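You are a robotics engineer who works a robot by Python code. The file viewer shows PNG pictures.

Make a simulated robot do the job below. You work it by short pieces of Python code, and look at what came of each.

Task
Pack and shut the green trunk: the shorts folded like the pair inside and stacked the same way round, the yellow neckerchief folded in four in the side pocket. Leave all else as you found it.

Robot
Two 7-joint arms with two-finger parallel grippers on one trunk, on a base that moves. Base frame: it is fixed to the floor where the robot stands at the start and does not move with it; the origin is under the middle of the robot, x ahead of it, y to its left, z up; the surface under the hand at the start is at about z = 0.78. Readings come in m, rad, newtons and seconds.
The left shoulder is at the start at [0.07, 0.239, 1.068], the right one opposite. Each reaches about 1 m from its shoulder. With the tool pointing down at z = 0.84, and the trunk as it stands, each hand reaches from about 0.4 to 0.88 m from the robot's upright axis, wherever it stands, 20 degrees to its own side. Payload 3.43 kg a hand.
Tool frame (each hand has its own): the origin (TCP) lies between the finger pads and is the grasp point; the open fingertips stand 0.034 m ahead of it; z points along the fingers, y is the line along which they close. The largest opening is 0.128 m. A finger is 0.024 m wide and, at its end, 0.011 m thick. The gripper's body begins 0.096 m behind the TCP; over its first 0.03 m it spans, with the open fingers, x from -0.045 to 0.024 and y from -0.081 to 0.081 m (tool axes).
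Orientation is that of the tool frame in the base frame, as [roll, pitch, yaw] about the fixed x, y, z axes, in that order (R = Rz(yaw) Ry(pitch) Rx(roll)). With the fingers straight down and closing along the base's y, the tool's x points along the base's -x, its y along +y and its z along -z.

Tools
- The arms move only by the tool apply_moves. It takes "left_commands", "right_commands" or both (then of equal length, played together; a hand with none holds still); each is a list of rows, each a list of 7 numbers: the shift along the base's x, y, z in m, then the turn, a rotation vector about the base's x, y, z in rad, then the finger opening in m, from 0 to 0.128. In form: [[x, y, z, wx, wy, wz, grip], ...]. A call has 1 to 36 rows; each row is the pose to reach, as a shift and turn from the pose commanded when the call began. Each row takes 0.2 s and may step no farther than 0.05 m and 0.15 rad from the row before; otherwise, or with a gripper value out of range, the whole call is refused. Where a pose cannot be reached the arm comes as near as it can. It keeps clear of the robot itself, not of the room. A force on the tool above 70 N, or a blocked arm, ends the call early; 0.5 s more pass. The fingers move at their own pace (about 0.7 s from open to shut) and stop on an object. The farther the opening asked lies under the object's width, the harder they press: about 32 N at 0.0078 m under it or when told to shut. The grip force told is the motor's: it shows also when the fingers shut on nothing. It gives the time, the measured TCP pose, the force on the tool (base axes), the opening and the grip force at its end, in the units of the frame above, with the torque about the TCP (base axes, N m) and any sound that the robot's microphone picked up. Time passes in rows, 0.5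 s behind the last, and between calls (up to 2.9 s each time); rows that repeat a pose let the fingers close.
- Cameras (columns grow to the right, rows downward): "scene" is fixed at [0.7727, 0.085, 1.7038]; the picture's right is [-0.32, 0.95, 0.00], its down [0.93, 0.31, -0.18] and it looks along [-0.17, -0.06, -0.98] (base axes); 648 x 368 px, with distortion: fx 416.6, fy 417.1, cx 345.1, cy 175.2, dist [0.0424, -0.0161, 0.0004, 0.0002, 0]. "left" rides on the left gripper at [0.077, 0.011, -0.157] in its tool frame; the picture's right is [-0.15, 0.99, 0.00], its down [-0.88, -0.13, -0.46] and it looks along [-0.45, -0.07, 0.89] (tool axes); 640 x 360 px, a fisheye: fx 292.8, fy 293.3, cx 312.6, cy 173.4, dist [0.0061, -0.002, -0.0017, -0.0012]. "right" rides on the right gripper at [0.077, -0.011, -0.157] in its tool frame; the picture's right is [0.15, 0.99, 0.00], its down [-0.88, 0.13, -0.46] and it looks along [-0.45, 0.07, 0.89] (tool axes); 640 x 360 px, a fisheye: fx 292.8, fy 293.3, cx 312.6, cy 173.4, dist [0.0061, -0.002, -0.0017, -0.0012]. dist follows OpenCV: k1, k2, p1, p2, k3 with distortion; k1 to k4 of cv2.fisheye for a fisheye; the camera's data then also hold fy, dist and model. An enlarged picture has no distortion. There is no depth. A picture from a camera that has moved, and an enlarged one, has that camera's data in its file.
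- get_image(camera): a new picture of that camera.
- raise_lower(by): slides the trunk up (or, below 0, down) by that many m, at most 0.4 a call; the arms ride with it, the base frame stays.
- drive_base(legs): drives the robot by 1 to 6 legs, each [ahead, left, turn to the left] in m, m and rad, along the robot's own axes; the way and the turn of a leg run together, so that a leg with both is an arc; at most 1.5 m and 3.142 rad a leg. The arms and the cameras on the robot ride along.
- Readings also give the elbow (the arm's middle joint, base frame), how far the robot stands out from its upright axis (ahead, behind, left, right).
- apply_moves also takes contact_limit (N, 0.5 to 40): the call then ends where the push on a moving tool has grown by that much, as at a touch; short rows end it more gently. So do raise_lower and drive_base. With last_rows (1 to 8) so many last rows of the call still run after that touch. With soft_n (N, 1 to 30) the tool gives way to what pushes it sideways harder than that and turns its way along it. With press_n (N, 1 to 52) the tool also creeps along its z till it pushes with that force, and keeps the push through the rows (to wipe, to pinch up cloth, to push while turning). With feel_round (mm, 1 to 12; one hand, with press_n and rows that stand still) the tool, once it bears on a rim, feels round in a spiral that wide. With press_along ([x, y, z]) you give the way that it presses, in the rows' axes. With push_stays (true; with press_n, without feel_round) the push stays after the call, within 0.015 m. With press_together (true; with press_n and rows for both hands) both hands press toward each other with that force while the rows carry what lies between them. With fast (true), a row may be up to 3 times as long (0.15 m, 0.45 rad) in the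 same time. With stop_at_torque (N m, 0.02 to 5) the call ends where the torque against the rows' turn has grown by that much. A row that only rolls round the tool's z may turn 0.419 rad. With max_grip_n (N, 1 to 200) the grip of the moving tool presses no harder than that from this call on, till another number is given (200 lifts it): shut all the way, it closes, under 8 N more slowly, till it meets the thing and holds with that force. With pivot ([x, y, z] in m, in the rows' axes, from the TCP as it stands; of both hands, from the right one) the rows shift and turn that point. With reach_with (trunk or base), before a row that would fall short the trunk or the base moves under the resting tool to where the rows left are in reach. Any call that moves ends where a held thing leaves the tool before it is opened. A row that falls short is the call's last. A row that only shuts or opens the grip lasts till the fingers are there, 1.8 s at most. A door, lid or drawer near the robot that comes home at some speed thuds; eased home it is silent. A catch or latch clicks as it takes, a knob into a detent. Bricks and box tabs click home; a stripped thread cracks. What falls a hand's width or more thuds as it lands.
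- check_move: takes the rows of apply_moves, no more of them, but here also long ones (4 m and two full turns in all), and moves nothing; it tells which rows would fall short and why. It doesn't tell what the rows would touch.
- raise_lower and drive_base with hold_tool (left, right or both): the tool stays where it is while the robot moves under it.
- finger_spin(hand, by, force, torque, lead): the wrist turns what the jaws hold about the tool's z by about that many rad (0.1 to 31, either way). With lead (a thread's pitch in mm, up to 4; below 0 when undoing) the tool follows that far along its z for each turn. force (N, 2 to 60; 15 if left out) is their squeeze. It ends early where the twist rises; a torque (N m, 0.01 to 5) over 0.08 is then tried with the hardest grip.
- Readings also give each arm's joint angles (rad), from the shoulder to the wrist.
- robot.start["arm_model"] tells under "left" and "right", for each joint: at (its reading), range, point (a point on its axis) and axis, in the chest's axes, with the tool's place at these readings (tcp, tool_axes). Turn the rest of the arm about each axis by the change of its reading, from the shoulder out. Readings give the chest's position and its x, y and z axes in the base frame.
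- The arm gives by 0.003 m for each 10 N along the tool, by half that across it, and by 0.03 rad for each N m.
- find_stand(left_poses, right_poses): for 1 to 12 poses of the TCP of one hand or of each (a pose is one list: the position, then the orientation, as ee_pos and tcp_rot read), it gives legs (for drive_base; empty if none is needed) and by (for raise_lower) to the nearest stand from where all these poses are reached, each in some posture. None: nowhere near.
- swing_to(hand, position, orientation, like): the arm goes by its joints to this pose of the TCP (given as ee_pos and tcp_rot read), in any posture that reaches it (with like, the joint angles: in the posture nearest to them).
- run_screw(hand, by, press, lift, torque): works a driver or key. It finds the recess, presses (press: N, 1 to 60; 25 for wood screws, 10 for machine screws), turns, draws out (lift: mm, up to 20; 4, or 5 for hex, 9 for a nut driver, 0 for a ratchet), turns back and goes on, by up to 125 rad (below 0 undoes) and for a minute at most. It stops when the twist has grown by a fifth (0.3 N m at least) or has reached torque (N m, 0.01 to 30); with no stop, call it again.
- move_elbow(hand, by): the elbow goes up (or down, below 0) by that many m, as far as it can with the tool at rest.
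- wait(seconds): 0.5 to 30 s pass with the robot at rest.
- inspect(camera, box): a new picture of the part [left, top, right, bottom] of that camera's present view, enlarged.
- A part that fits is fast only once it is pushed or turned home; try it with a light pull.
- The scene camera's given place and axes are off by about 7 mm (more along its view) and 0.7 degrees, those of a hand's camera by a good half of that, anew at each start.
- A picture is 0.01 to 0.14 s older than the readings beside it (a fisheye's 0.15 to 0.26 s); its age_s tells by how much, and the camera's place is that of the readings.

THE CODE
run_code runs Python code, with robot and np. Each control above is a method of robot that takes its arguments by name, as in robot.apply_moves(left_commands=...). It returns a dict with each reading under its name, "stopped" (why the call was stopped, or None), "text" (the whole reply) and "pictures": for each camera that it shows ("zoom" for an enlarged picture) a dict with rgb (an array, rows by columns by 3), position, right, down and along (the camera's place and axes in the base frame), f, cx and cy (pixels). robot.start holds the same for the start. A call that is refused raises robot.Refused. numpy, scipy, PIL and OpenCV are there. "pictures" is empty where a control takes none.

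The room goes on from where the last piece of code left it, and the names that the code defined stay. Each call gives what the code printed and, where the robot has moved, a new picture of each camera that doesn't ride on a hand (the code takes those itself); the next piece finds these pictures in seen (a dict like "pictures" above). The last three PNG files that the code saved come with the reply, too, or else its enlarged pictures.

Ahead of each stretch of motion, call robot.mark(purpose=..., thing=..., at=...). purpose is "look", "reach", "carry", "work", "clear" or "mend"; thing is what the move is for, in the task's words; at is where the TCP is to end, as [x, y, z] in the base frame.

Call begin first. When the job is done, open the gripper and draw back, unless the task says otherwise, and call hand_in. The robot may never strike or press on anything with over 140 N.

Request:
begin()

```text
The code runs in /workdir/runs/start0.
time: 0.0
left_ee_pos: [0.497, 0.2671, 0.948]
left_tcp_rot: [3.142, 0.0, 3.142]
left_force: [0.0, 0.0, 0.0]
left_moment: [0.0, 0.0, 0.0]
left_gripper_width: 0.128
left_finger_force: 0.0
left_joint angles: [1.796, 0.935, -1.51, 2.115, 1.81, -1.707, 1.199]
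left_elbow: [0.343, 0.565, 1.133]
right_ee_pos: [0.4709, -0.2264, 1.0547]
right_tcp_rot: [-3.142, 0.0, 3.14]
right_force: [0.0, 0.0, 0.0]
right_moment: [0.0, 0.0, 0.0]
right_gripper_width: 0.128
right_finger_force: 0.0
right_joint angles: [2.117, 0.829, -1.611, 2.063, -1.075, 1.712, -1.878]
right_elbow: [0.339, -0.533, 1.23]
trunk travel left (down, up): [-0.548, 0.392]
robot x, y, heading: [-0.0023, -0.001, 0.003]
stands out: [0.55, 0.3, 0.64, 0.6]
chest position: [0.0039, 0.0002, 1.0676]
chest axes: [[1.0, 0.0, -0.0036], [0.0, 1.0, -0.0002], [0.0036, 0.0002, 1.0]]
at 0 s; pictures: scene
```

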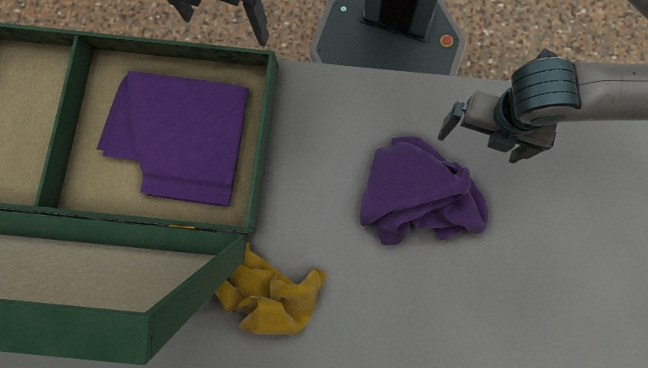

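```python
import numpy as np, cv2, os
from PIL import Image
print(os.getcwd())
print(robot.start.keys())
for k,v in robot.start.items():
    if k not in ('pictures','text'): print(k,v)
def save(p,name,scale=1):
    im=Image.fromarray(p['rgb'])
    if scale!=1: im=im.resize((int(im.width*scale),int(im.height*scale)),Image.LANCZOS)
    im.save(name)
S0=robot.get_image(camera='scene')['pictures']['scene']
print({k:v for k,v in S0.items() if k!='rgb'})
L0=robot.get_image(camera='left')['pictures']['left']
R0=robot.get_image(camera='right')['pictures']['right']
print({k:v for k,v in L0.items() if k!='rgb'})
save(S0,'s.png',2);save(L0,'l.png',2);save(R0,'r.png',2)
```

```text
/workdir/runs/start0
dict_keys(['stopped', 'text', 'time', 'left_ee_pos', 'left_tcp_rot', 'left_force', 'left_moment', 'left_gripper_width', 'left_finger_force', 'left_joint angles', 'left_elbow', 'right_ee_pos', 'right_tcp_rot', 'right_force', 'right_moment', 'right_gripper_width', 'right_finger_force', 'right_joint angles', 'right_elbow', 'trunk travel left (down, up)', 'robot x, y, heading', 'stands out', 'chest position', 'chest axes', 'pictures', 'arm_model'])
stopped None
time 0.0
left_ee_pos [0.497, 0.2671, 0.948]
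left_tcp_rot [3.142, 0.0, 3.142]
left_force [0.0, 0.0, 0.0]
left_moment [0.0, 0.0, 0.0]
left_gripper_width 0.128
left_finger_force 0.0
left_joint angles [1.796, 0.935, -1.51, 2.115, 1.81, -1.707, 1.199]
left_elbow [0.343, 0.565, 1.133]
right_ee_pos [0.4709, -0.2264, 1.0547]
right_tcp_rot [-3.142, 0.0, 3.14]
right_force [0.0, 0.0, 0.0]
right_moment [0.0, 0.0, 0.0]
right_gripper_width 0.128
right_finger_force 0.0
right_joint angles [2.117, 0.829, -1.611, 2.063, -1.075, 1.712, -1.878]
right_elbow [0.339, -0.533, 1.23]
trunk travel left (down, up) [-0.548, 0.392]
robot x, y, heading [-0.0023, -0.001, 0.003]
stands out [0.55, 0.3, 0.64, 0.6]
chest position [0.0039, 0.0002, 1.0676]
chest axes [[1.0, 0.0, -0.0036], [0.0, 1.0, -0.0002], [0.0036, 0.0002, 1.0]]
arm_model {'left': {'at': [1.79664, 0.93619, -1.50988, 2.11482, 1.80973, -1.70623, 1.19939], 'range': [[-1.15192, 2.96706], [-0.40143, 2.56563], [-2.56563, 2.56563], [0.03491, 2.51327], [-2.86234, 2.86234], [-2.00713, 2.00713], [-3.00197, 3.00197]], 'point': [[0.0661, 0.1631, 0.0006], [0.0661, 0.2393, 0.0006], [0.1403, 0.3427, 0.018], [0.3386, 0.5649, 0.0664], [0.4063, 0.478, 0.089], [0.4885, 0.2667, 0.1204], [0.4889, 0.2667, 0.0654]], 'axis': [[0.0, -1.0, -0.0002], [-0.2275, -0.0002, 0.9738], [-0.5773, -0.8053, -0.135], [0.2747, -0.0359, -0.9608], [-0.3591, 0.9232, -0.1371], [-0.9316, -0.3633, -0.0065], [-0.0068, -0.0004, 1.0]], 'slides': [False, False, False, False, False, False, False], 'tcp': [0.4901, 0.2667, -0.1156], 'tool_axes': [[-1.0, -0.0004, -0.0068], [-0.0004, 1.0, 0.0003], [0.0068, 0.0004, -1.0]]}, 'right': {'at': [2.11743, 0.82886, -1.61146, 2.06263, -1.0746, 1.71147, -1.87832], 'range': [[-1.15192, 2.96706], [-0.40143, 2.56563], [-2.56563, 2.56563], [0.03491, 2.51327], [-2.86234, 2.86234], [-2.00713, 2.00713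], [-3.00197, 3.00197]], 'point': [[0.0661, -0.1635, 0.0006], [0.0661, -0.2396, 0.0006], [0.1401, -0.3344, 0.046], [0.334, -0.5334, 0.1633], [0.3929, -0.4426, 0.1942], [0.4616, -0.2268, 0.2268], [0.462, -0.2268, 0.1718]], 'axis': [[0.0, -1.0, -0.0002], [0.5229, 0.0001, -0.8524], [0.5759, -0.7373, 0.3532], [-0.497, 0.0273, 0.8673], [0.3001, 0.9432, 0.1423], [-0.9526, 0.3041, -0.0065], [0.0069, 0.0001, -1.0]], 'slides': [False, False, False, False, False, False, False], 'tcp': [0.4633, -0.2267, -0.0092], 'tool_axes': [[-1.0, 0.0014, -0.0069], [0.0014, 1.0, 0.0001], [0.0069, 0.0001, -1.0]]}}
{'position': array([0.7727, 0.085 , 1.7038]), 'right': array([-0.3197,  0.9475,  0.    ]), 'down': array([ 0.9313,  0.3143, -0.1841]), 'along': array([-0.1744, -0.0588, -0.9829]), 'f': 416.6, 'cx': 345.1, 'cy': 175.2, 'fy': 417.1, 'dist': array([ 0.0424, -0.0161,  0.0004,  0.0002,  0.    ]), 'model': 'radial', 'age_s': 0.048}
{'position': array([0.4192, 0.278 , 1.1047]), 'right': array([0.1465, 0.9892, 0.0012]), 'down': array([ 0.8804, -0.1309,  0.456 ]), 'along': array([ 0.4512, -0.0657, -0.89  ]), 'f': 292.8, 'cx': 312.6, 'cy': 173.4, 'fy': 293.3, 'dist': array([ 0.0061, -0.002 , -0.0017, -0.0012]), 'model': 'fisheye', 'age_s': 0.217}
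at 0 s; pictures: s.png, l.png, r.png
```

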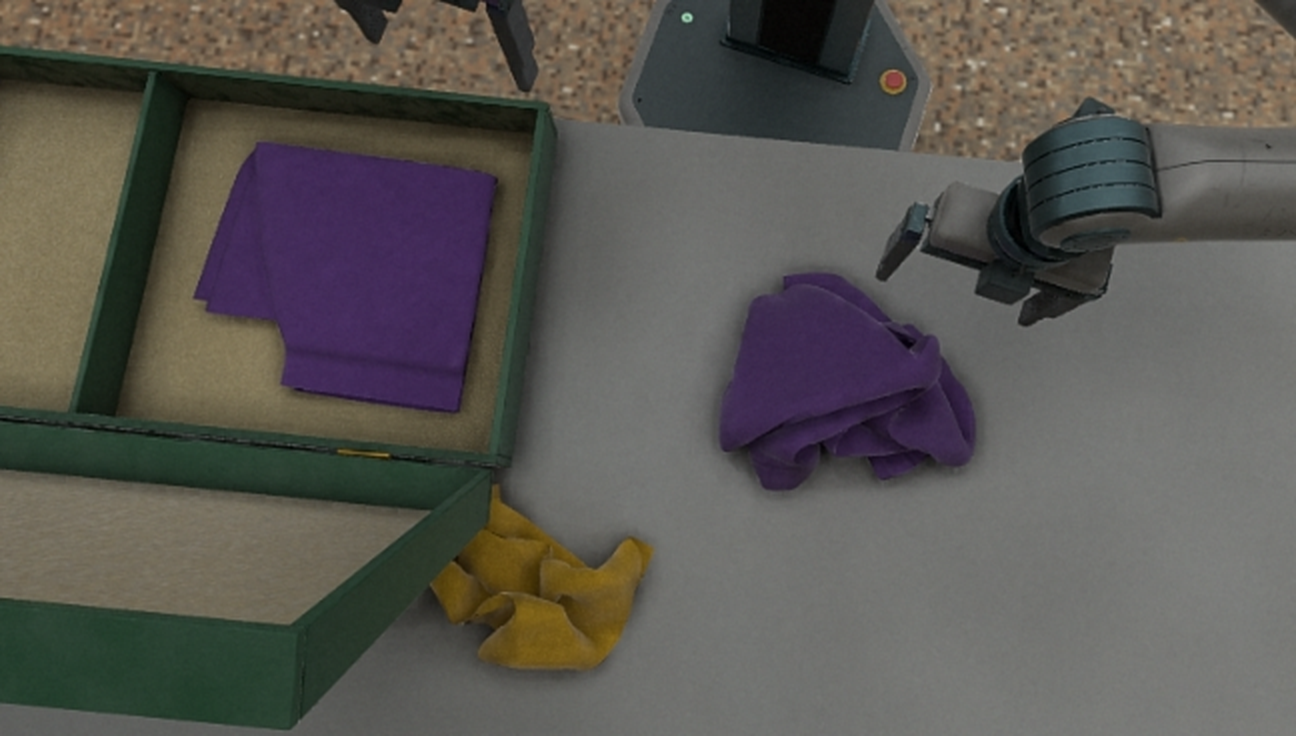

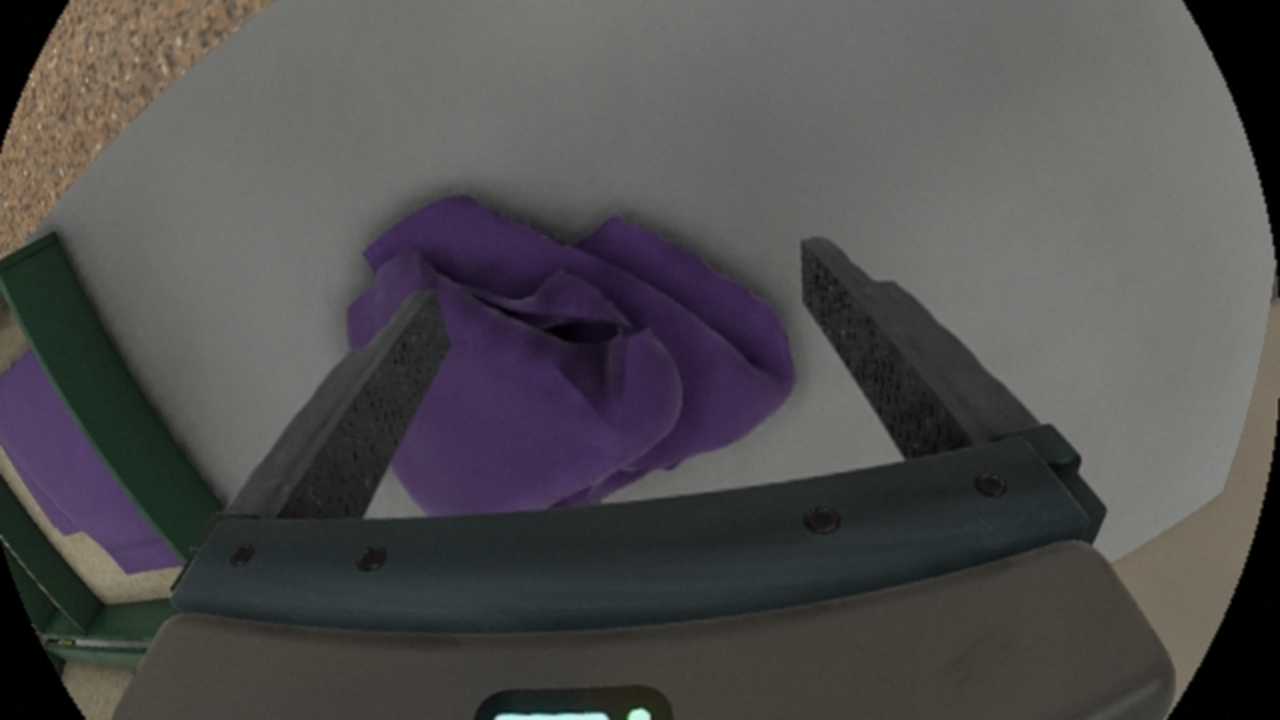

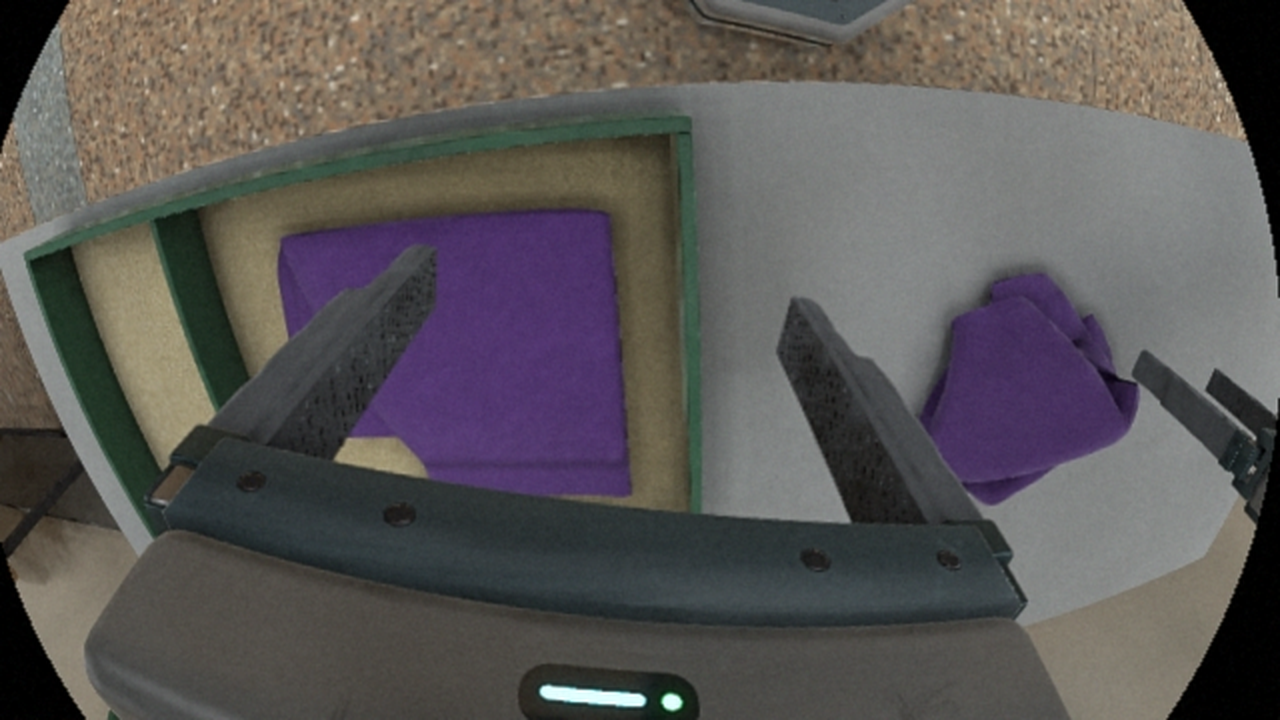

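```python
from scipy.spatial.transform import Rotation as Rot
def Kmat(p): return np.array([[p['f'],0,p['cx']],[0,p.get('fy',p['f']),p['cy']],[0,0,1.]])
def Rc(p): return np.array([p['right'],p['down'],p['along']])
def proj(p,P):
    P=np.asarray(P,float); sh=P.shape[:-1]
    c=(P.reshape(-1,3)-p['position'])@Rc(p).T
    m=p.get('model'); d=p.get('dist')
    if m=='fisheye':
        r=np.hypot(c[:,0],c[:,1]); th=np.arctan2(r,c[:,2])
        td=th*(1+d[0]*th**2+d[1]*th**4+d[2]*th**6+d[3]*th**8)
        x=c[:,0]/np.maximum(r,1e-9)*td; y=c[:,1]/np.maximum(r,1e-9)*td
    else:
        x=c[:,0]/c[:,2]; y=c[:,1]/c[:,2]
        if d is not None and np.any(np.asarray(d)!=0):
            r2=x*x+y*y; k=1+d[0]*r2+d[1]*r2*r2+d[4]*r2**3
            x,y=x*k+2*d[2]*x*y+d[3]*(r2+2*x*x), y*k+d[2]*(r2+2*y*y)+2*d[3]*x*y
    return np.stack([p['f']*x+p['cx'],p.get('fy',p['f'])*y+p['cy']],-1).reshape(sh+(2,))
def ray(p,uv):
    uv=np.array(uv,float).reshape(1,1,2); m=p.get('model'); d=p.get('dist')
    if m=='fisheye':
        x=(uv[0,0,0]-p['cx'])/p['f']; y=(uv[0,0,1]-p['cy'])/p.get('fy',p['f']); td=np.hypot(x,y); th=td
        for _ in range(20): th=td/(1+d[0]*th**2+d[1]*th**4+d[2]*th**6+d[3]*th**8)
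        v=np.array([x/max(td,1e-9)*np.sin(th),y/max(td,1e-9)*np.sin(th),np.cos(th)])
    else:
        q=cv2.undistortPoints(uv,Kmat(p),np.array(d,float) if d is not None else np.zeros(5))[0,0]; v=np.array([q[0],q[1],1.])
    v=Rc(p).T@v; return v/np.linalg.norm(v)
def bp(p,uv,z):
    v=ray(p,uv); return p['position']+v*(z-p['position'][2])/v[2]
def tri(*obs):
    A=np.zeros((3,3));b=np.zeros(3)
    for p,uv in obs:
        v=ray(p,uv);M=np.eye(3)-np.outer(v,v);A+=M;b+=M@p['position']
    X=np.linalg.solve(A,b)
    return X,[float(np.linalg.norm(np.cross(X-p['position'],ray(p,uv)))) for p,uv in obs]
np.set_printoptions(precision=4,suppress=True)
Z1=robot.inspect(camera='scene',box=[70,40,290,230])['pictures']['zoom']
Z2=robot.inspect(camera='scene',box=[335,115,515,265])['pictures']['zoom']
Z3=robot.inspect(camera='scene',box=[195,225,355,350])['pictures']['zoom']
print(Z1['rgb'].shape,{k:v for k,v in Z1.items() if k!='rgb'})
save(Z1,'z1.png');save(Z2,'z2.png');save(Z3,'z3.png')
```

```text
(372, 648, 3) {'position': array([0.7727, 0.085 , 1.7038]), 'right': array([-0.3197,  0.9475,  0.    ]), 'down': array([ 0.9313,  0.3143, -0.1841]), 'along': array([-0.1744, -0.0588, -0.9829]), 'f': 819.9, 'cx': 644.6, 'cy': 264.6, 'age_s': 0.048}
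at 0 s; pictures: z1.png, z2.png, z3.png
```

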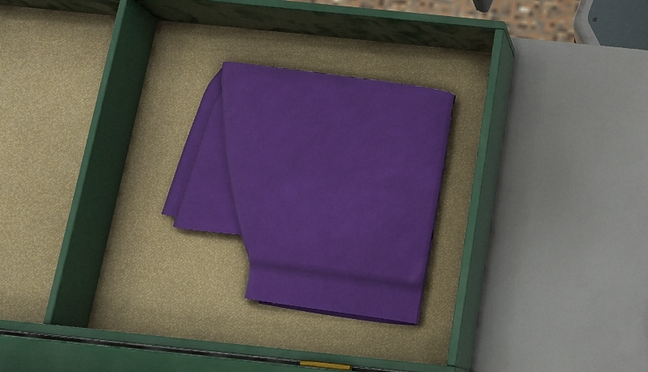

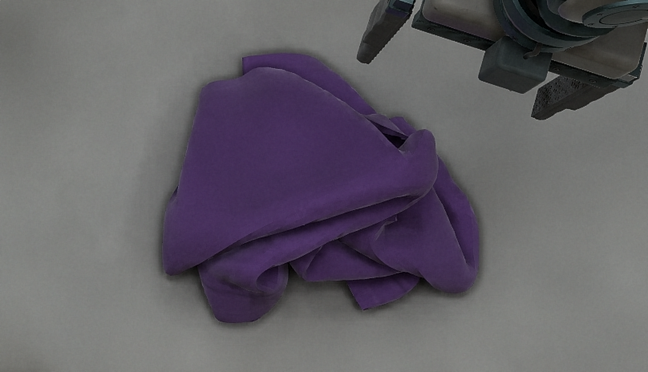

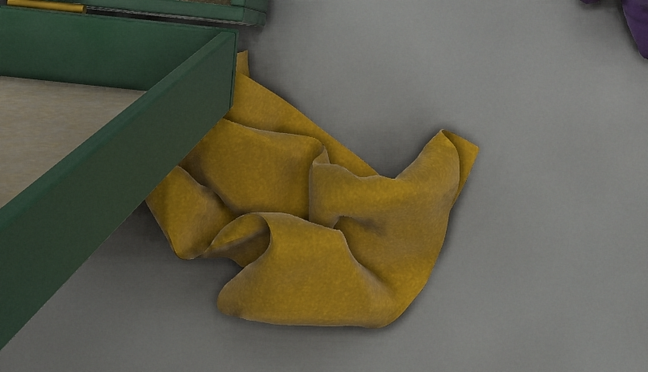

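```python
def ortho(p,z,xr=(0.2,1.15),yr=(-0.9,0.8),res=0.0014,grid=0.1,gain=1.0):
    # view as from the robot: x up, y to left
    xs=np.arange(xr[1],xr[0],-res); ys=np.arange(yr[1],yr[0],-res)
    X,Y=np.meshgrid(xs,ys,indexing='ij')
    P=np.stack([X,Y,np.full_like(X,z)],-1)
    uv=proj(p,P).astype(np.float32)
    im=cv2.remap(p['rgb'],uv[...,0],uv[...,1],cv2.INTER_CUBIC)
    im=np.clip(im.astype(float)*gain,0,255).astype(np.uint8).copy()
    if grid:
        for x in np.arange(np.ceil(xr[0]/grid)*grid,xr[1],grid):
            r=int(round((xr[1]-x)/res)); 
            for y in np.arange(np.ceil(yr[0]/grid)*grid,yr[1],grid):
                c=int(round((yr[1]-y)/res)); cv2.drawMarker(im,(c,r),(0,255,255),cv2.MARKER_CROSS,7,1)
            cv2.putText(im,'%.2f'%x,(2,r+4),cv2.FONT_HERSHEY_SIMPLEX,0.4,(255,255,0),1)
        for y in np.arange(np.ceil(yr[0]/grid)*grid,yr[1],grid):
            c=int(round((yr[1]-y)/res)); cv2.putText(im,'%.2f'%y,(c-16,12),cv2.FONT_HERSHEY_SIMPLEX,0.4,(255,255,0),1)
    return im
Image.fromarray(ortho(S0,0.78,gain=1.3)).save('o.png')
Zr=robot.inspect(camera='scene',box=[90,60,260,215])['pictures']['zoom']
def enh(p,name,scale=2,gain=1.8):
    im=np.clip(p['rgb'].astype(float)*gain,0,255).astype(np.uint8)
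    im=Image.fromarray(im); im=im.resize((int(im.width*scale),int(im.height*scale)),Image.LANCZOS); im.save(name)
enh(Zr,'z1.png')
Zq=robot.inspect(camera='right',box=[110,80,340,260])['pictures']['zoom']
enh(Zq,'z2.png',gain=1.4)
```

```text
at 0 s; pictures: o.png, z1.png, z2.png
```

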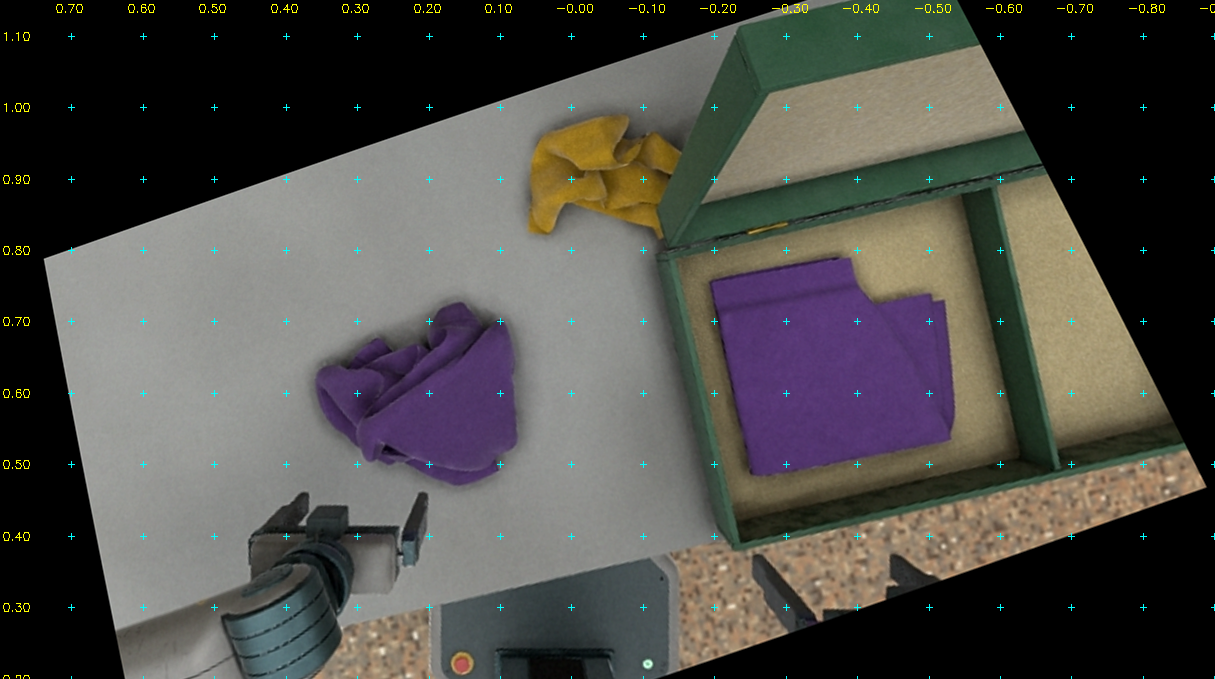

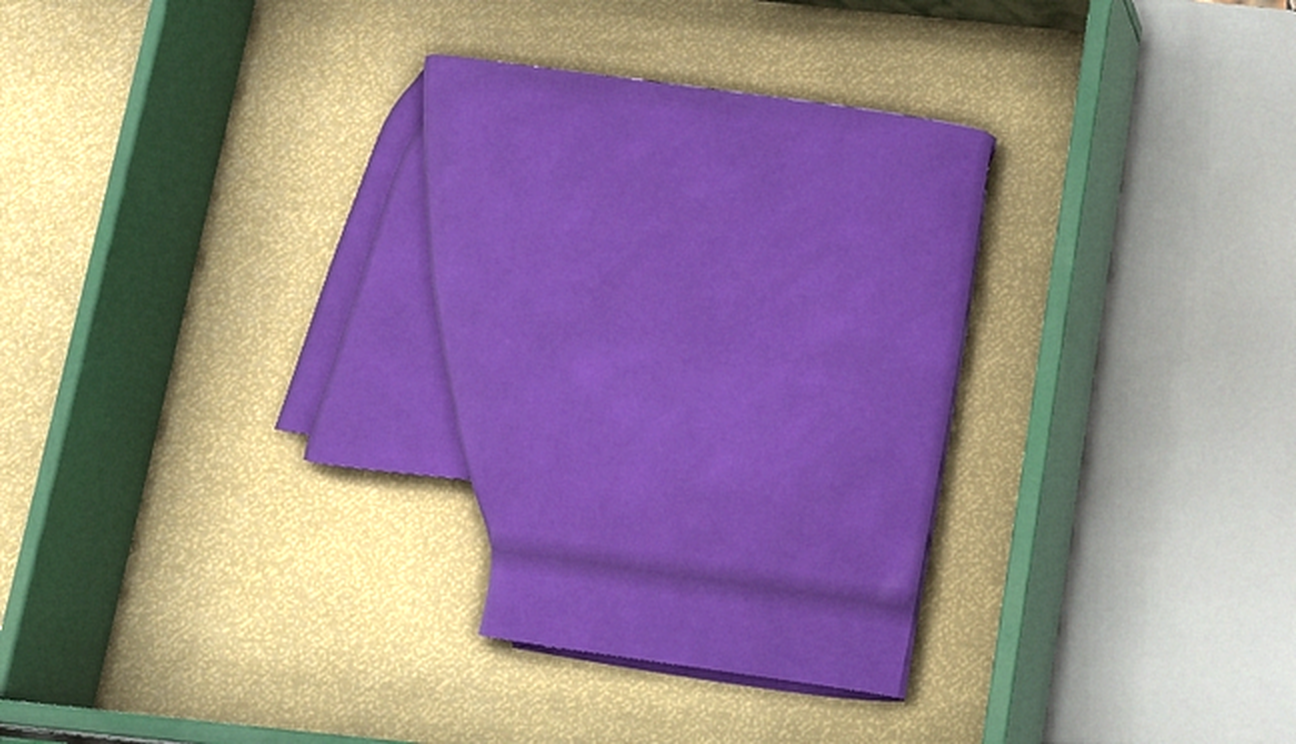

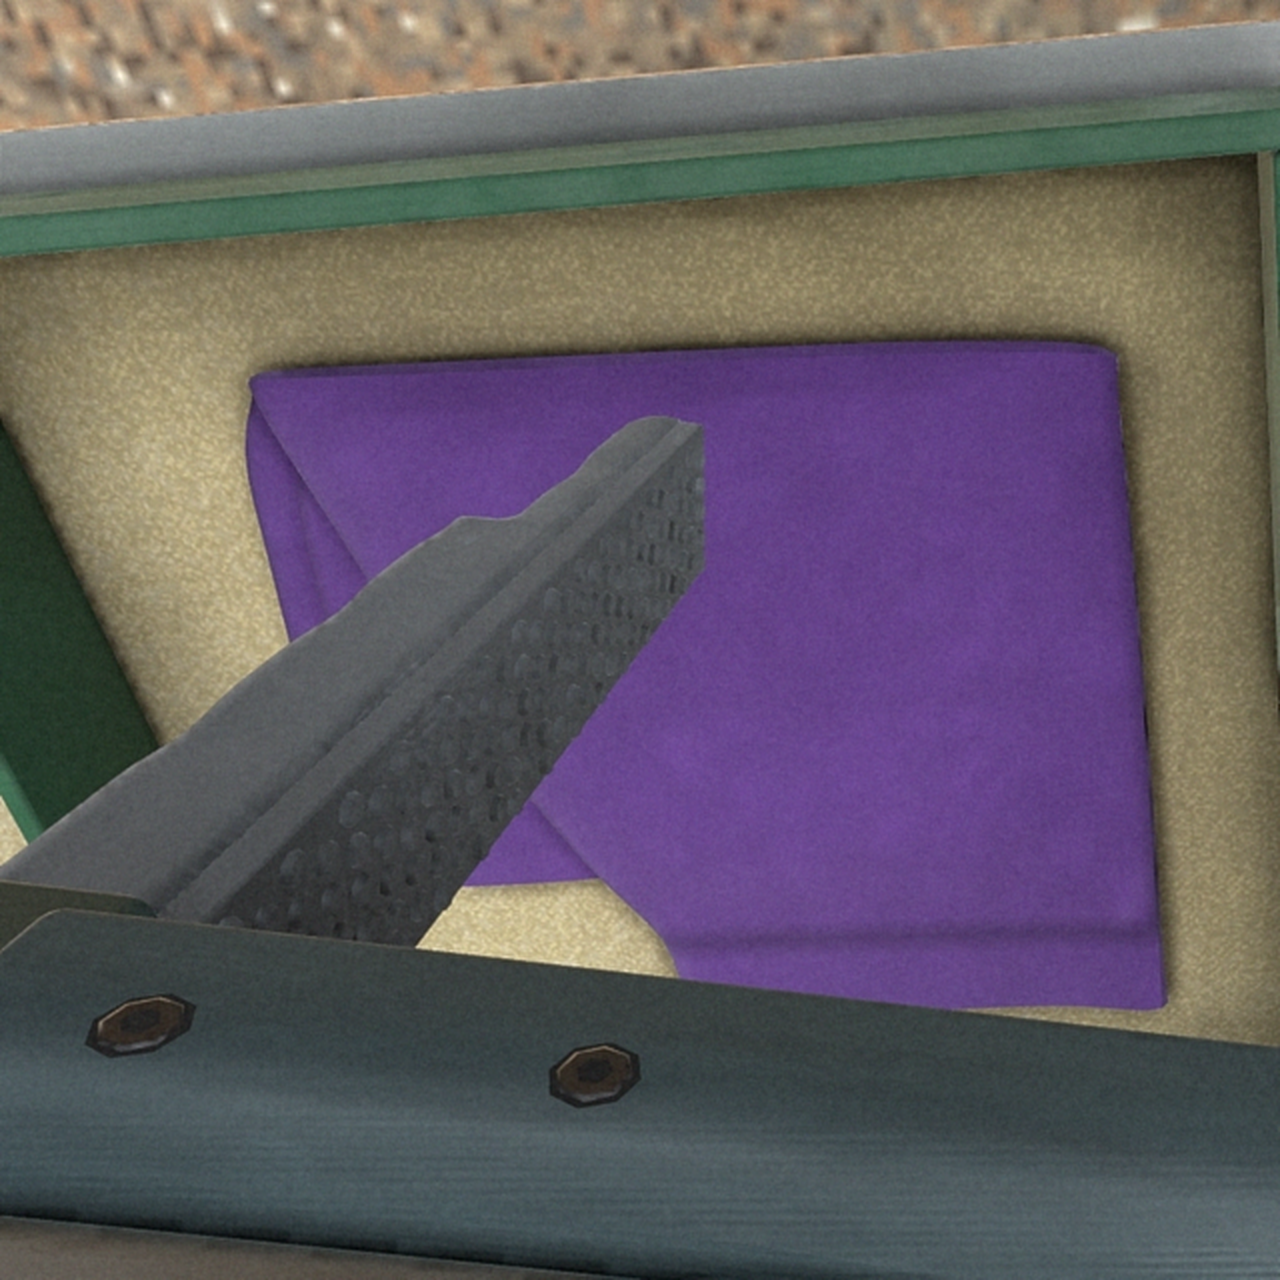

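```python
h=lambda a:(a[0]/2-0.25,a[1]/2-0.25)
for n,a,b in [('fold/centre',(993,135),(1114,352)),('fold/outer',(428,56),(252,378)),('waist/centre',(905,698),(1165,1003)),('notch',(470,480),(600,880))]:
    print(n,tri((Zr,h(a)),(Zq,h(b))))
print('rim corner',tri((S0,h((549,103))),(R0,h((690,117)))))
print('divider near',tri((S0,h((153,72))),(R0,h((155,222)))))
Za=robot.inspect(camera='scene',box=[0,180,300,368])['pictures']['zoom']
Zb=robot.inspect(camera='right',box=[0,40,180,280])['pictures']['zoom']
Zc=robot.inspect(camera='left',box=[160,85,410,270])['pictures']['zoom']
enh(Za,'z1.png',gain=1.5);enh(Zb,'z2.png',scale=1.5,gain=1.3);enh(Zc,'z3.png',gain=1.8)
```

```text
fold/centre (array([ 0.4949, -0.2367,  0.8149]), [0.0027736689500621613, 0.0027736689500622233])
fold/outer (array([ 0.5432, -0.5035,  0.8067]), [0.0064632828309272245, 0.006463282830927107])
waist/centre (array([ 0.7542, -0.1821,  0.801 ]), [0.0029755378636764514, 0.002975537863676623])
notch (array([ 0.7251, -0.4049,  0.8025]), [0.005181110686764946, 0.005181110686764816])
rim corner (array([ 0.4151, -0.197 ,  0.8653]), [5.0726926542899786e-05, 5.072692654294938e-05])
divider near (array([ 0.5195, -0.6088,  0.852 ]), [0.00887436955508021, 0.008874369555080168])
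at 0 s; pictures: z1.png, z2.png, z3.png
```

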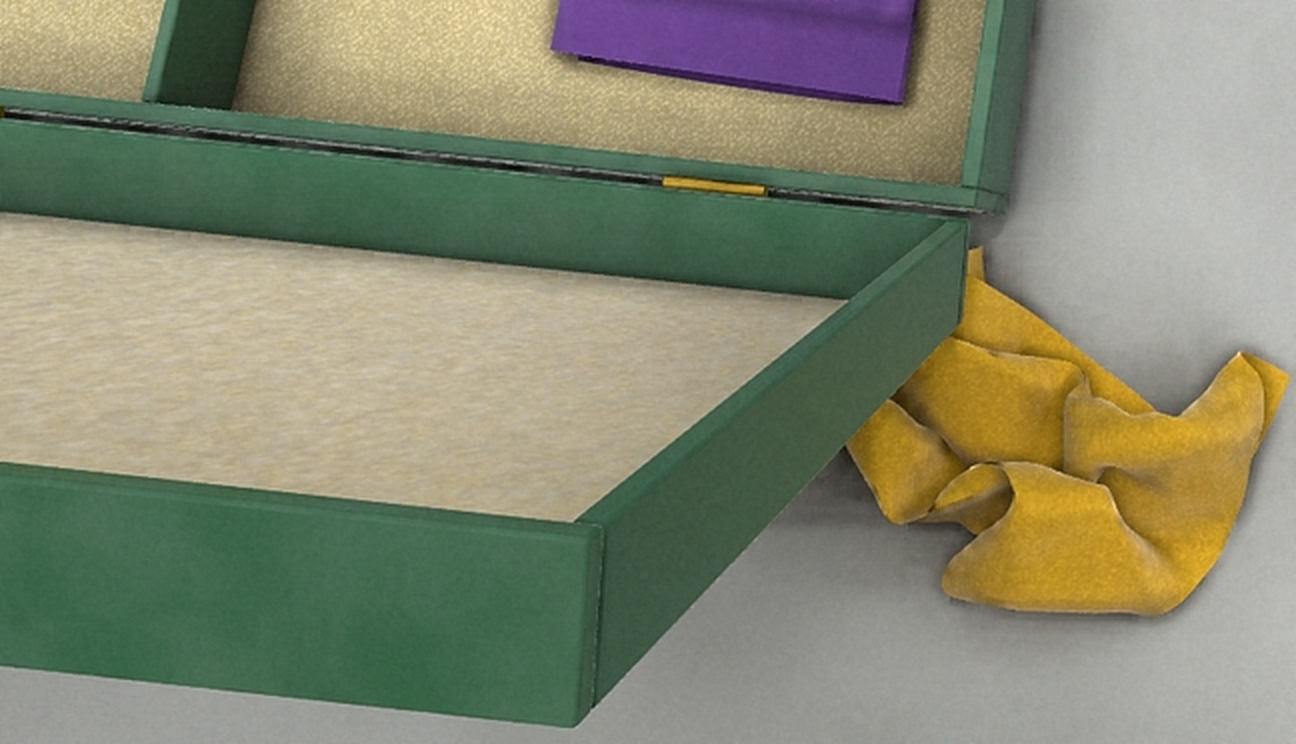

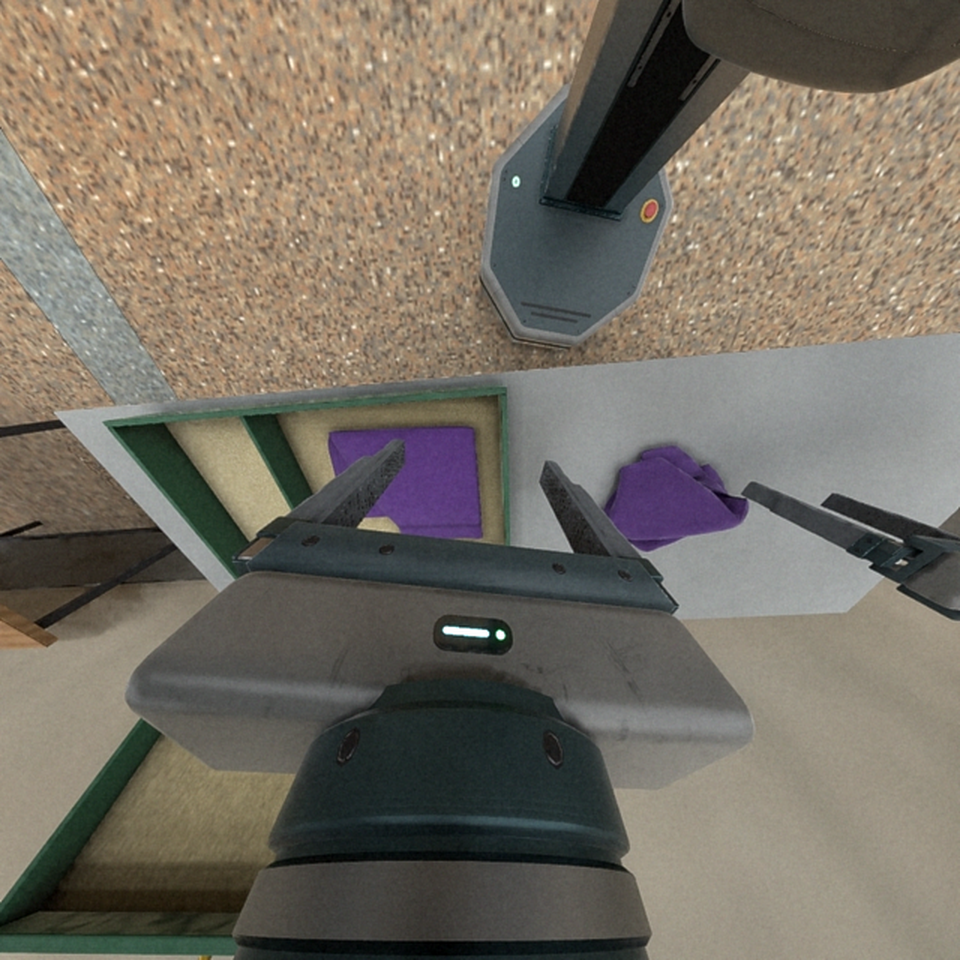

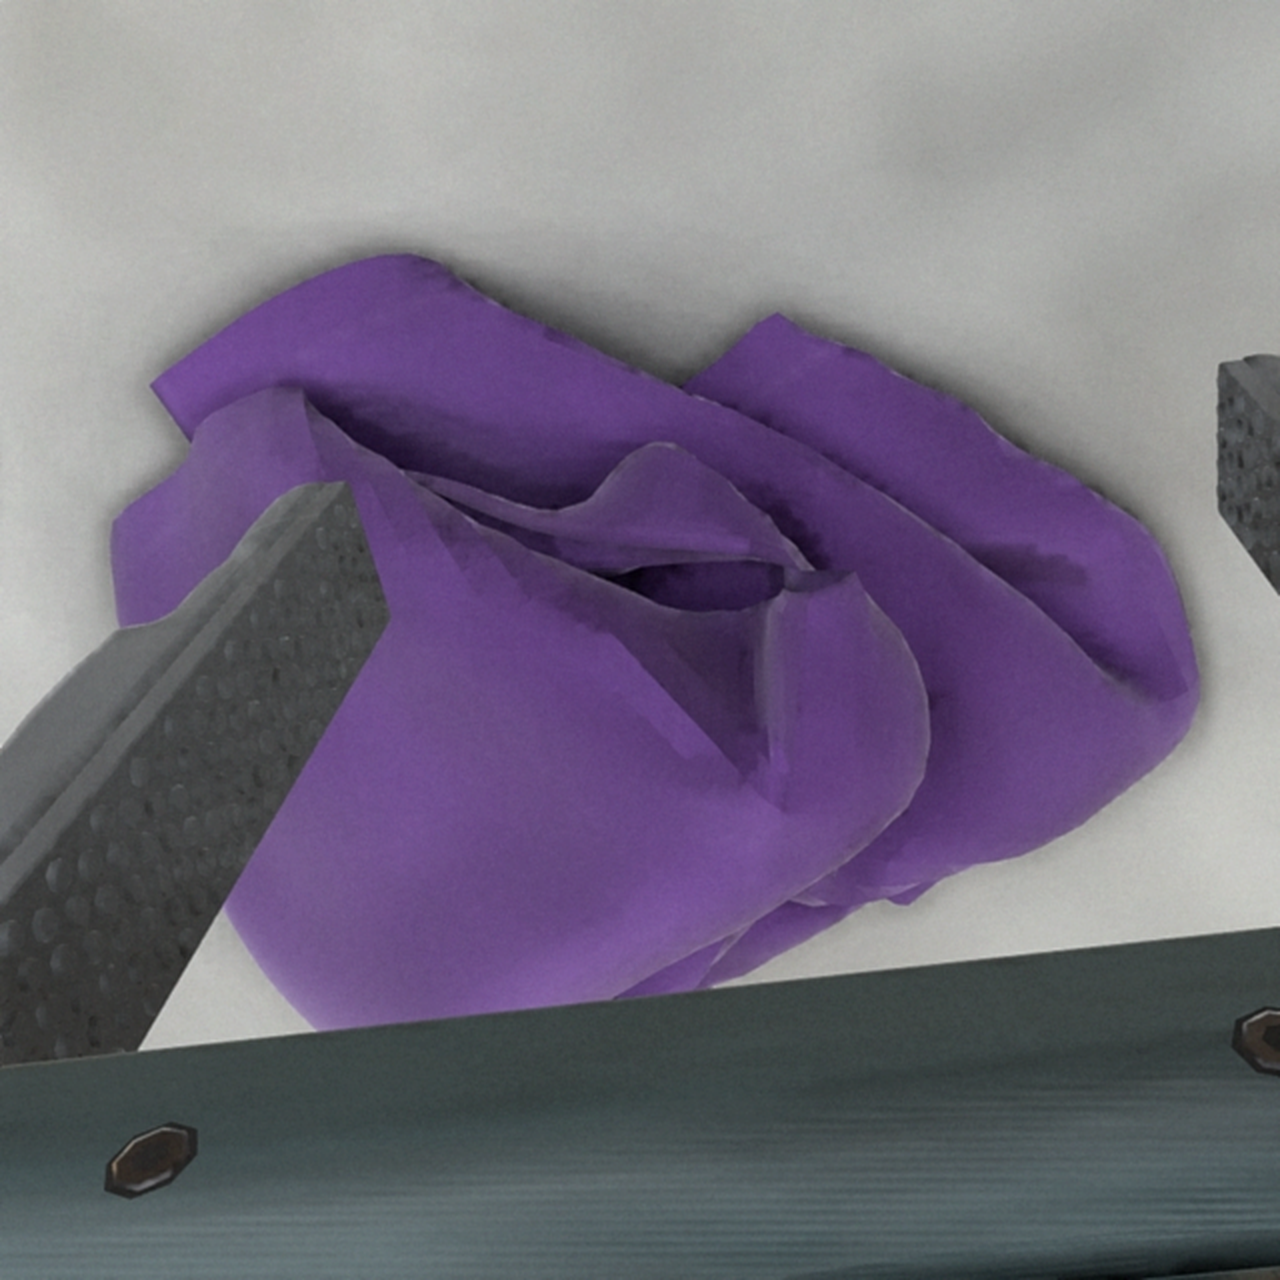

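```python
Zd=robot.inspect(camera='scene',box=[355,130,495,250])['pictures']['zoom']
Ze=robot.inspect(camera='right',box=[455,130,575,255])['pictures']['zoom']
Zf=robot.inspect(camera='left',box=[0,0,640,360])['pictures']['zoom']
print(Zd['f'],Ze['f'],Zf['f'],Zb['f'])
enh(Zd,'z1.png',gain=2.2,scale=2.2);enh(Ze,'z2.png',scale=1.6,gain=1.8);enh(Zf,'z3.png',gain=1.4,scale=1.6)
```

```text
1294.2 831.9 149.2 149.2
at 0 s; pictures: z1.png, z2.png, z3.png
```

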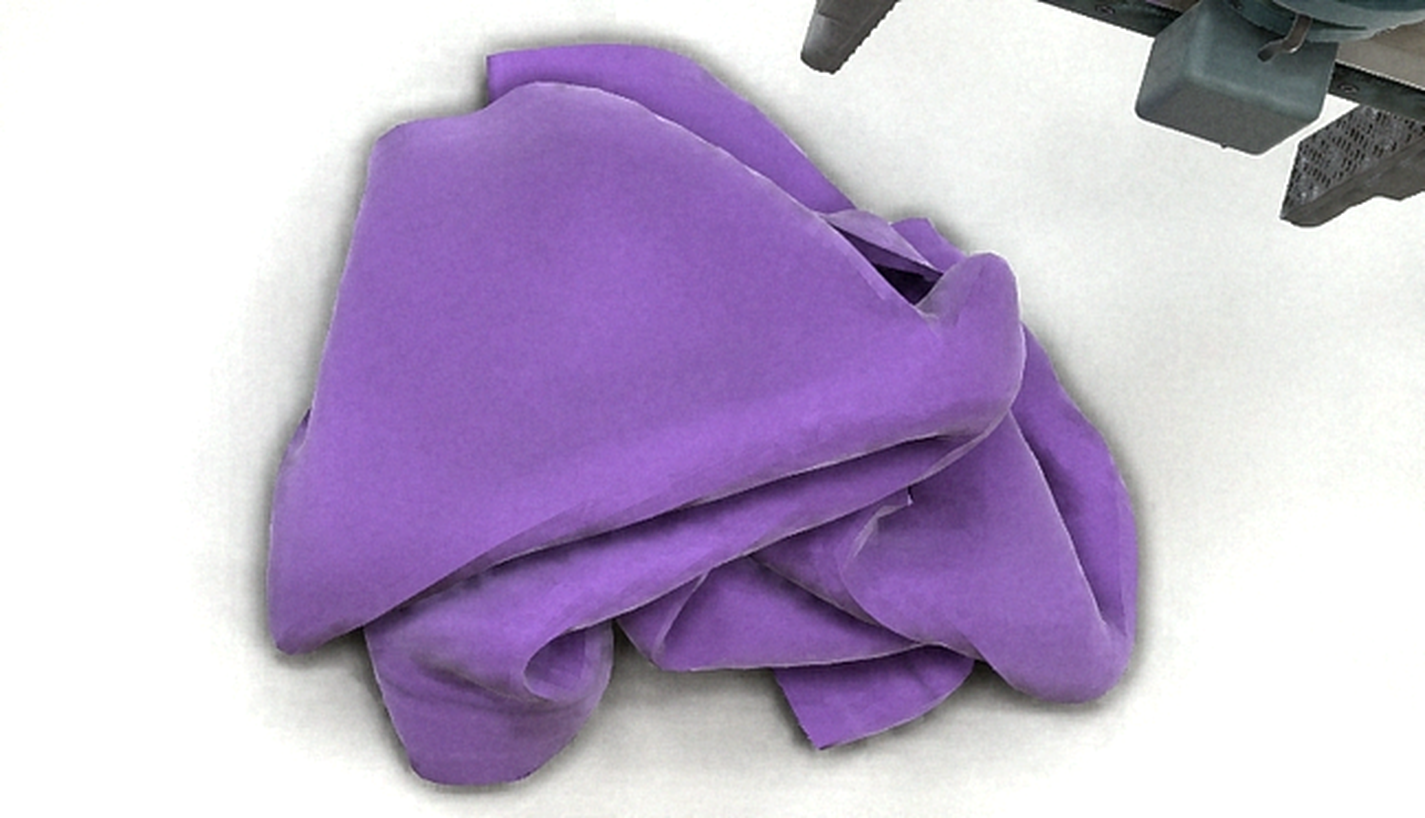

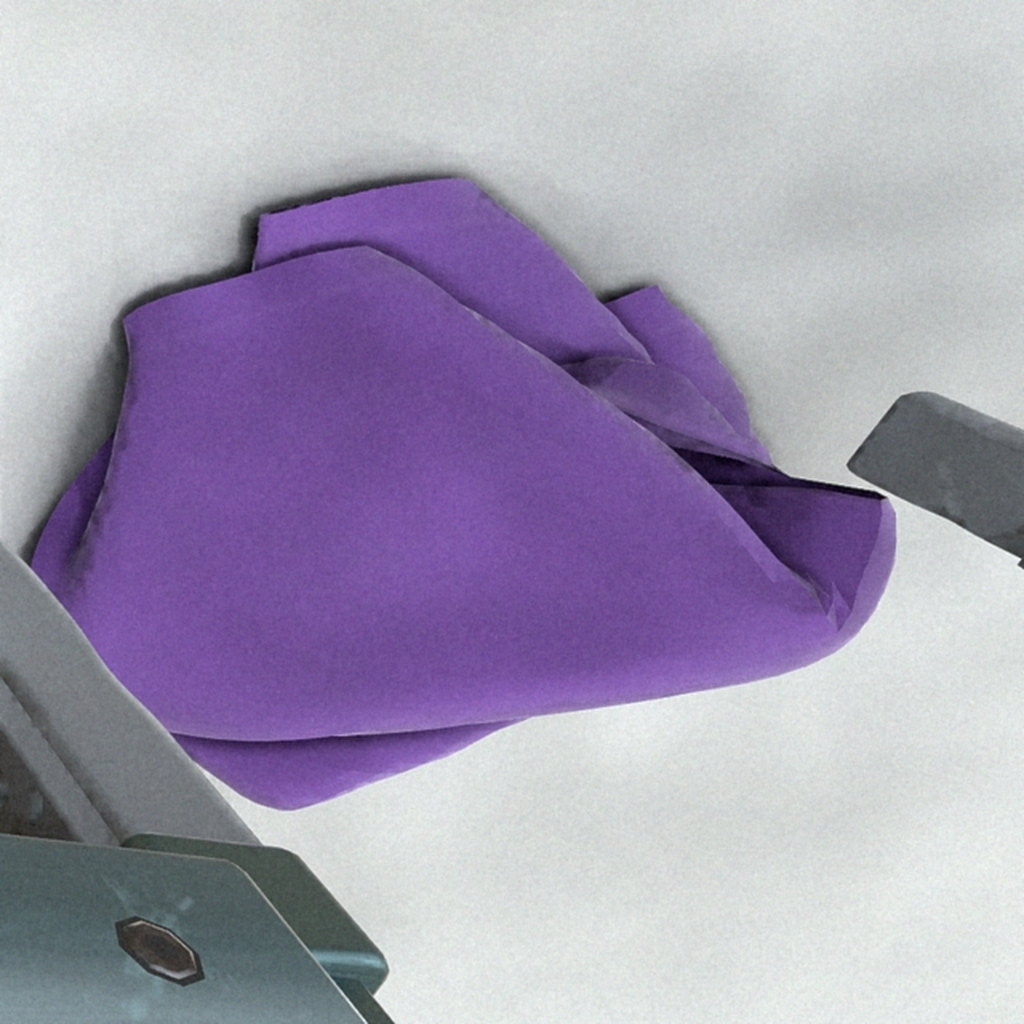

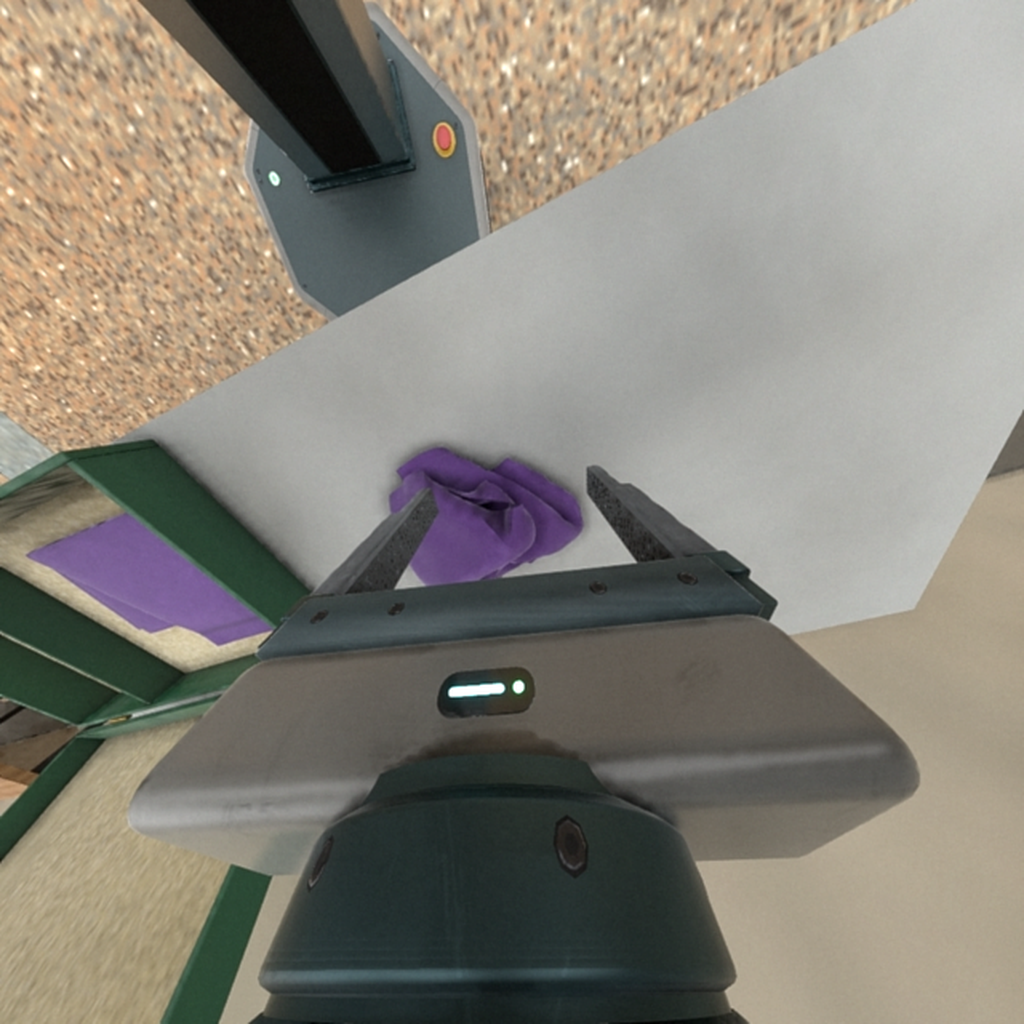

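```python
def sc(a,s): return ((a[0]+0.5)/s-0.5,(a[1]+0.5)/s-0.5)
pts={'A':((125,318),(113,522),(372,145)),'B':((885,497),(852,570),(995,255)),'peak':((367,247),(303,390),(545,83)),
'C':((260,214),(151,386),(487,56)),'D':((657,287),(778,313),(925,218)),'mid':((778,472),(785,568),(945,272))}
for n,(e,c,d) in pts.items():
    print(n,tri((Ze,sc(e,1.6)),(Zc,sc(c,2)),(Zd,sc(d,2.2))))
print('table corners',bp(Zf,sc((915,608),1.6),0.78),bp(Zb,sc((848,611),1.5),0.78),bp(Zb,sc((56,411),1.5),0.78))
print('near edge',bp(Zf,sc((915,0),1.6),0.78),bp(Zf,sc((330,320),1.6),0.78),bp(Zb,sc((955,333),1.5),0.78),bp(Zb,sc((510,373),1.5),0.78))
print('left edge',bp(Zf,sc((1022,412),1.6),0.78),'far',bp(Zf,sc((790,633),1.6),0.78),bp(Zb,sc((690,620),1.5),0.78))
for n,uv in dict(nl=(508,388),nr=(104,421),div=(243,416)).items(): print(n,bp(Zb,sc(uv,1.5),0.862))
for n,uv in dict(hl=(985,207),div=(150,100),lidtopL=(600,522)).items(): print(n,bp(Za,sc(uv,2),0.862))
print('lid corner',tri((Za,sc((600,522),2)),(Zf,sc((232,865),1.6))))
```

```text
A (array([0.5357, 0.0779, 0.7824]), [0.007221263882299392, 0.006883875549822745, 0.0021231345006191915])
B (array([0.532 , 0.2678, 0.8692]), [0.0038400138592824193, 0.0046596764222028835, 0.004496117314141388])
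peak (array([0.5005, 0.1356, 0.7923]), [0.0055404966784115455, 0.009078827292840364, 0.01203125097474113])
C (array([0.4959, 0.1046, 0.787 ]), [0.002723628123099526, 0.0024945517163408953, 0.0020511287111059195])
D (array([0.5017, 0.2589, 0.7829]), [0.0032220389308573617, 0.0029051802087540005, 0.0023869596658475404])
mid (array([0.5369, 0.2559, 0.8516]), [0.002942909705681767, 0.002303480836721806, 0.002387359193683409])
table corners [0.9043 0.9931 0.78  ] [0.8995 0.9905 0.78  ] [ 0.5831 -1.0116  0.78  ]
near edge [0.2122 0.606  0.78  ] [0.3241 0.0935 0.78  ] [0.2354 0.5189 0.78  ] [ 0.3974 -0.1843  0.78  ]
left edge [0.5383 0.911  0.78  ] far [0.9467 0.7818 0.78  ] [1.0128 0.5311 0.78  ]
nl [ 0.4163 -0.1934  0.862 ]
nr [ 0.553 -0.802  0.862]
div [ 0.514 -0.587  0.862]
hl [ 0.7928 -0.1083  0.862 ]
div [ 0.878  -0.5295  0.862 ]
lidtopL [ 0.9941 -0.2307  0.862 ]
lid corner (array([ 0.942 , -0.1758,  1.0327]), [0.0115586757347311, 0.011558675734731237])
at 0 s; pictures: none, as the robot has not moved
```

```python
a=robot.inspect(camera='left',box=[170,90,260,160])['pictures']['zoom']
b=robot.inspect(camera='left',box=[280,95,400,200])['pictures']['zoom']
c=robot.inspect(camera='scene',box=[395,190,495,250])['pictures']['zoom']
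enh(a,'z1.png',gain=2.2,scale=1.6);enh(b,'z2.png',scale=1.6,gain=2.2);enh(c,'z3.png',gain=2.4,scale=2.2)
```

```text
at 0 s; pictures: z1.png, z2.png, z3.png
```

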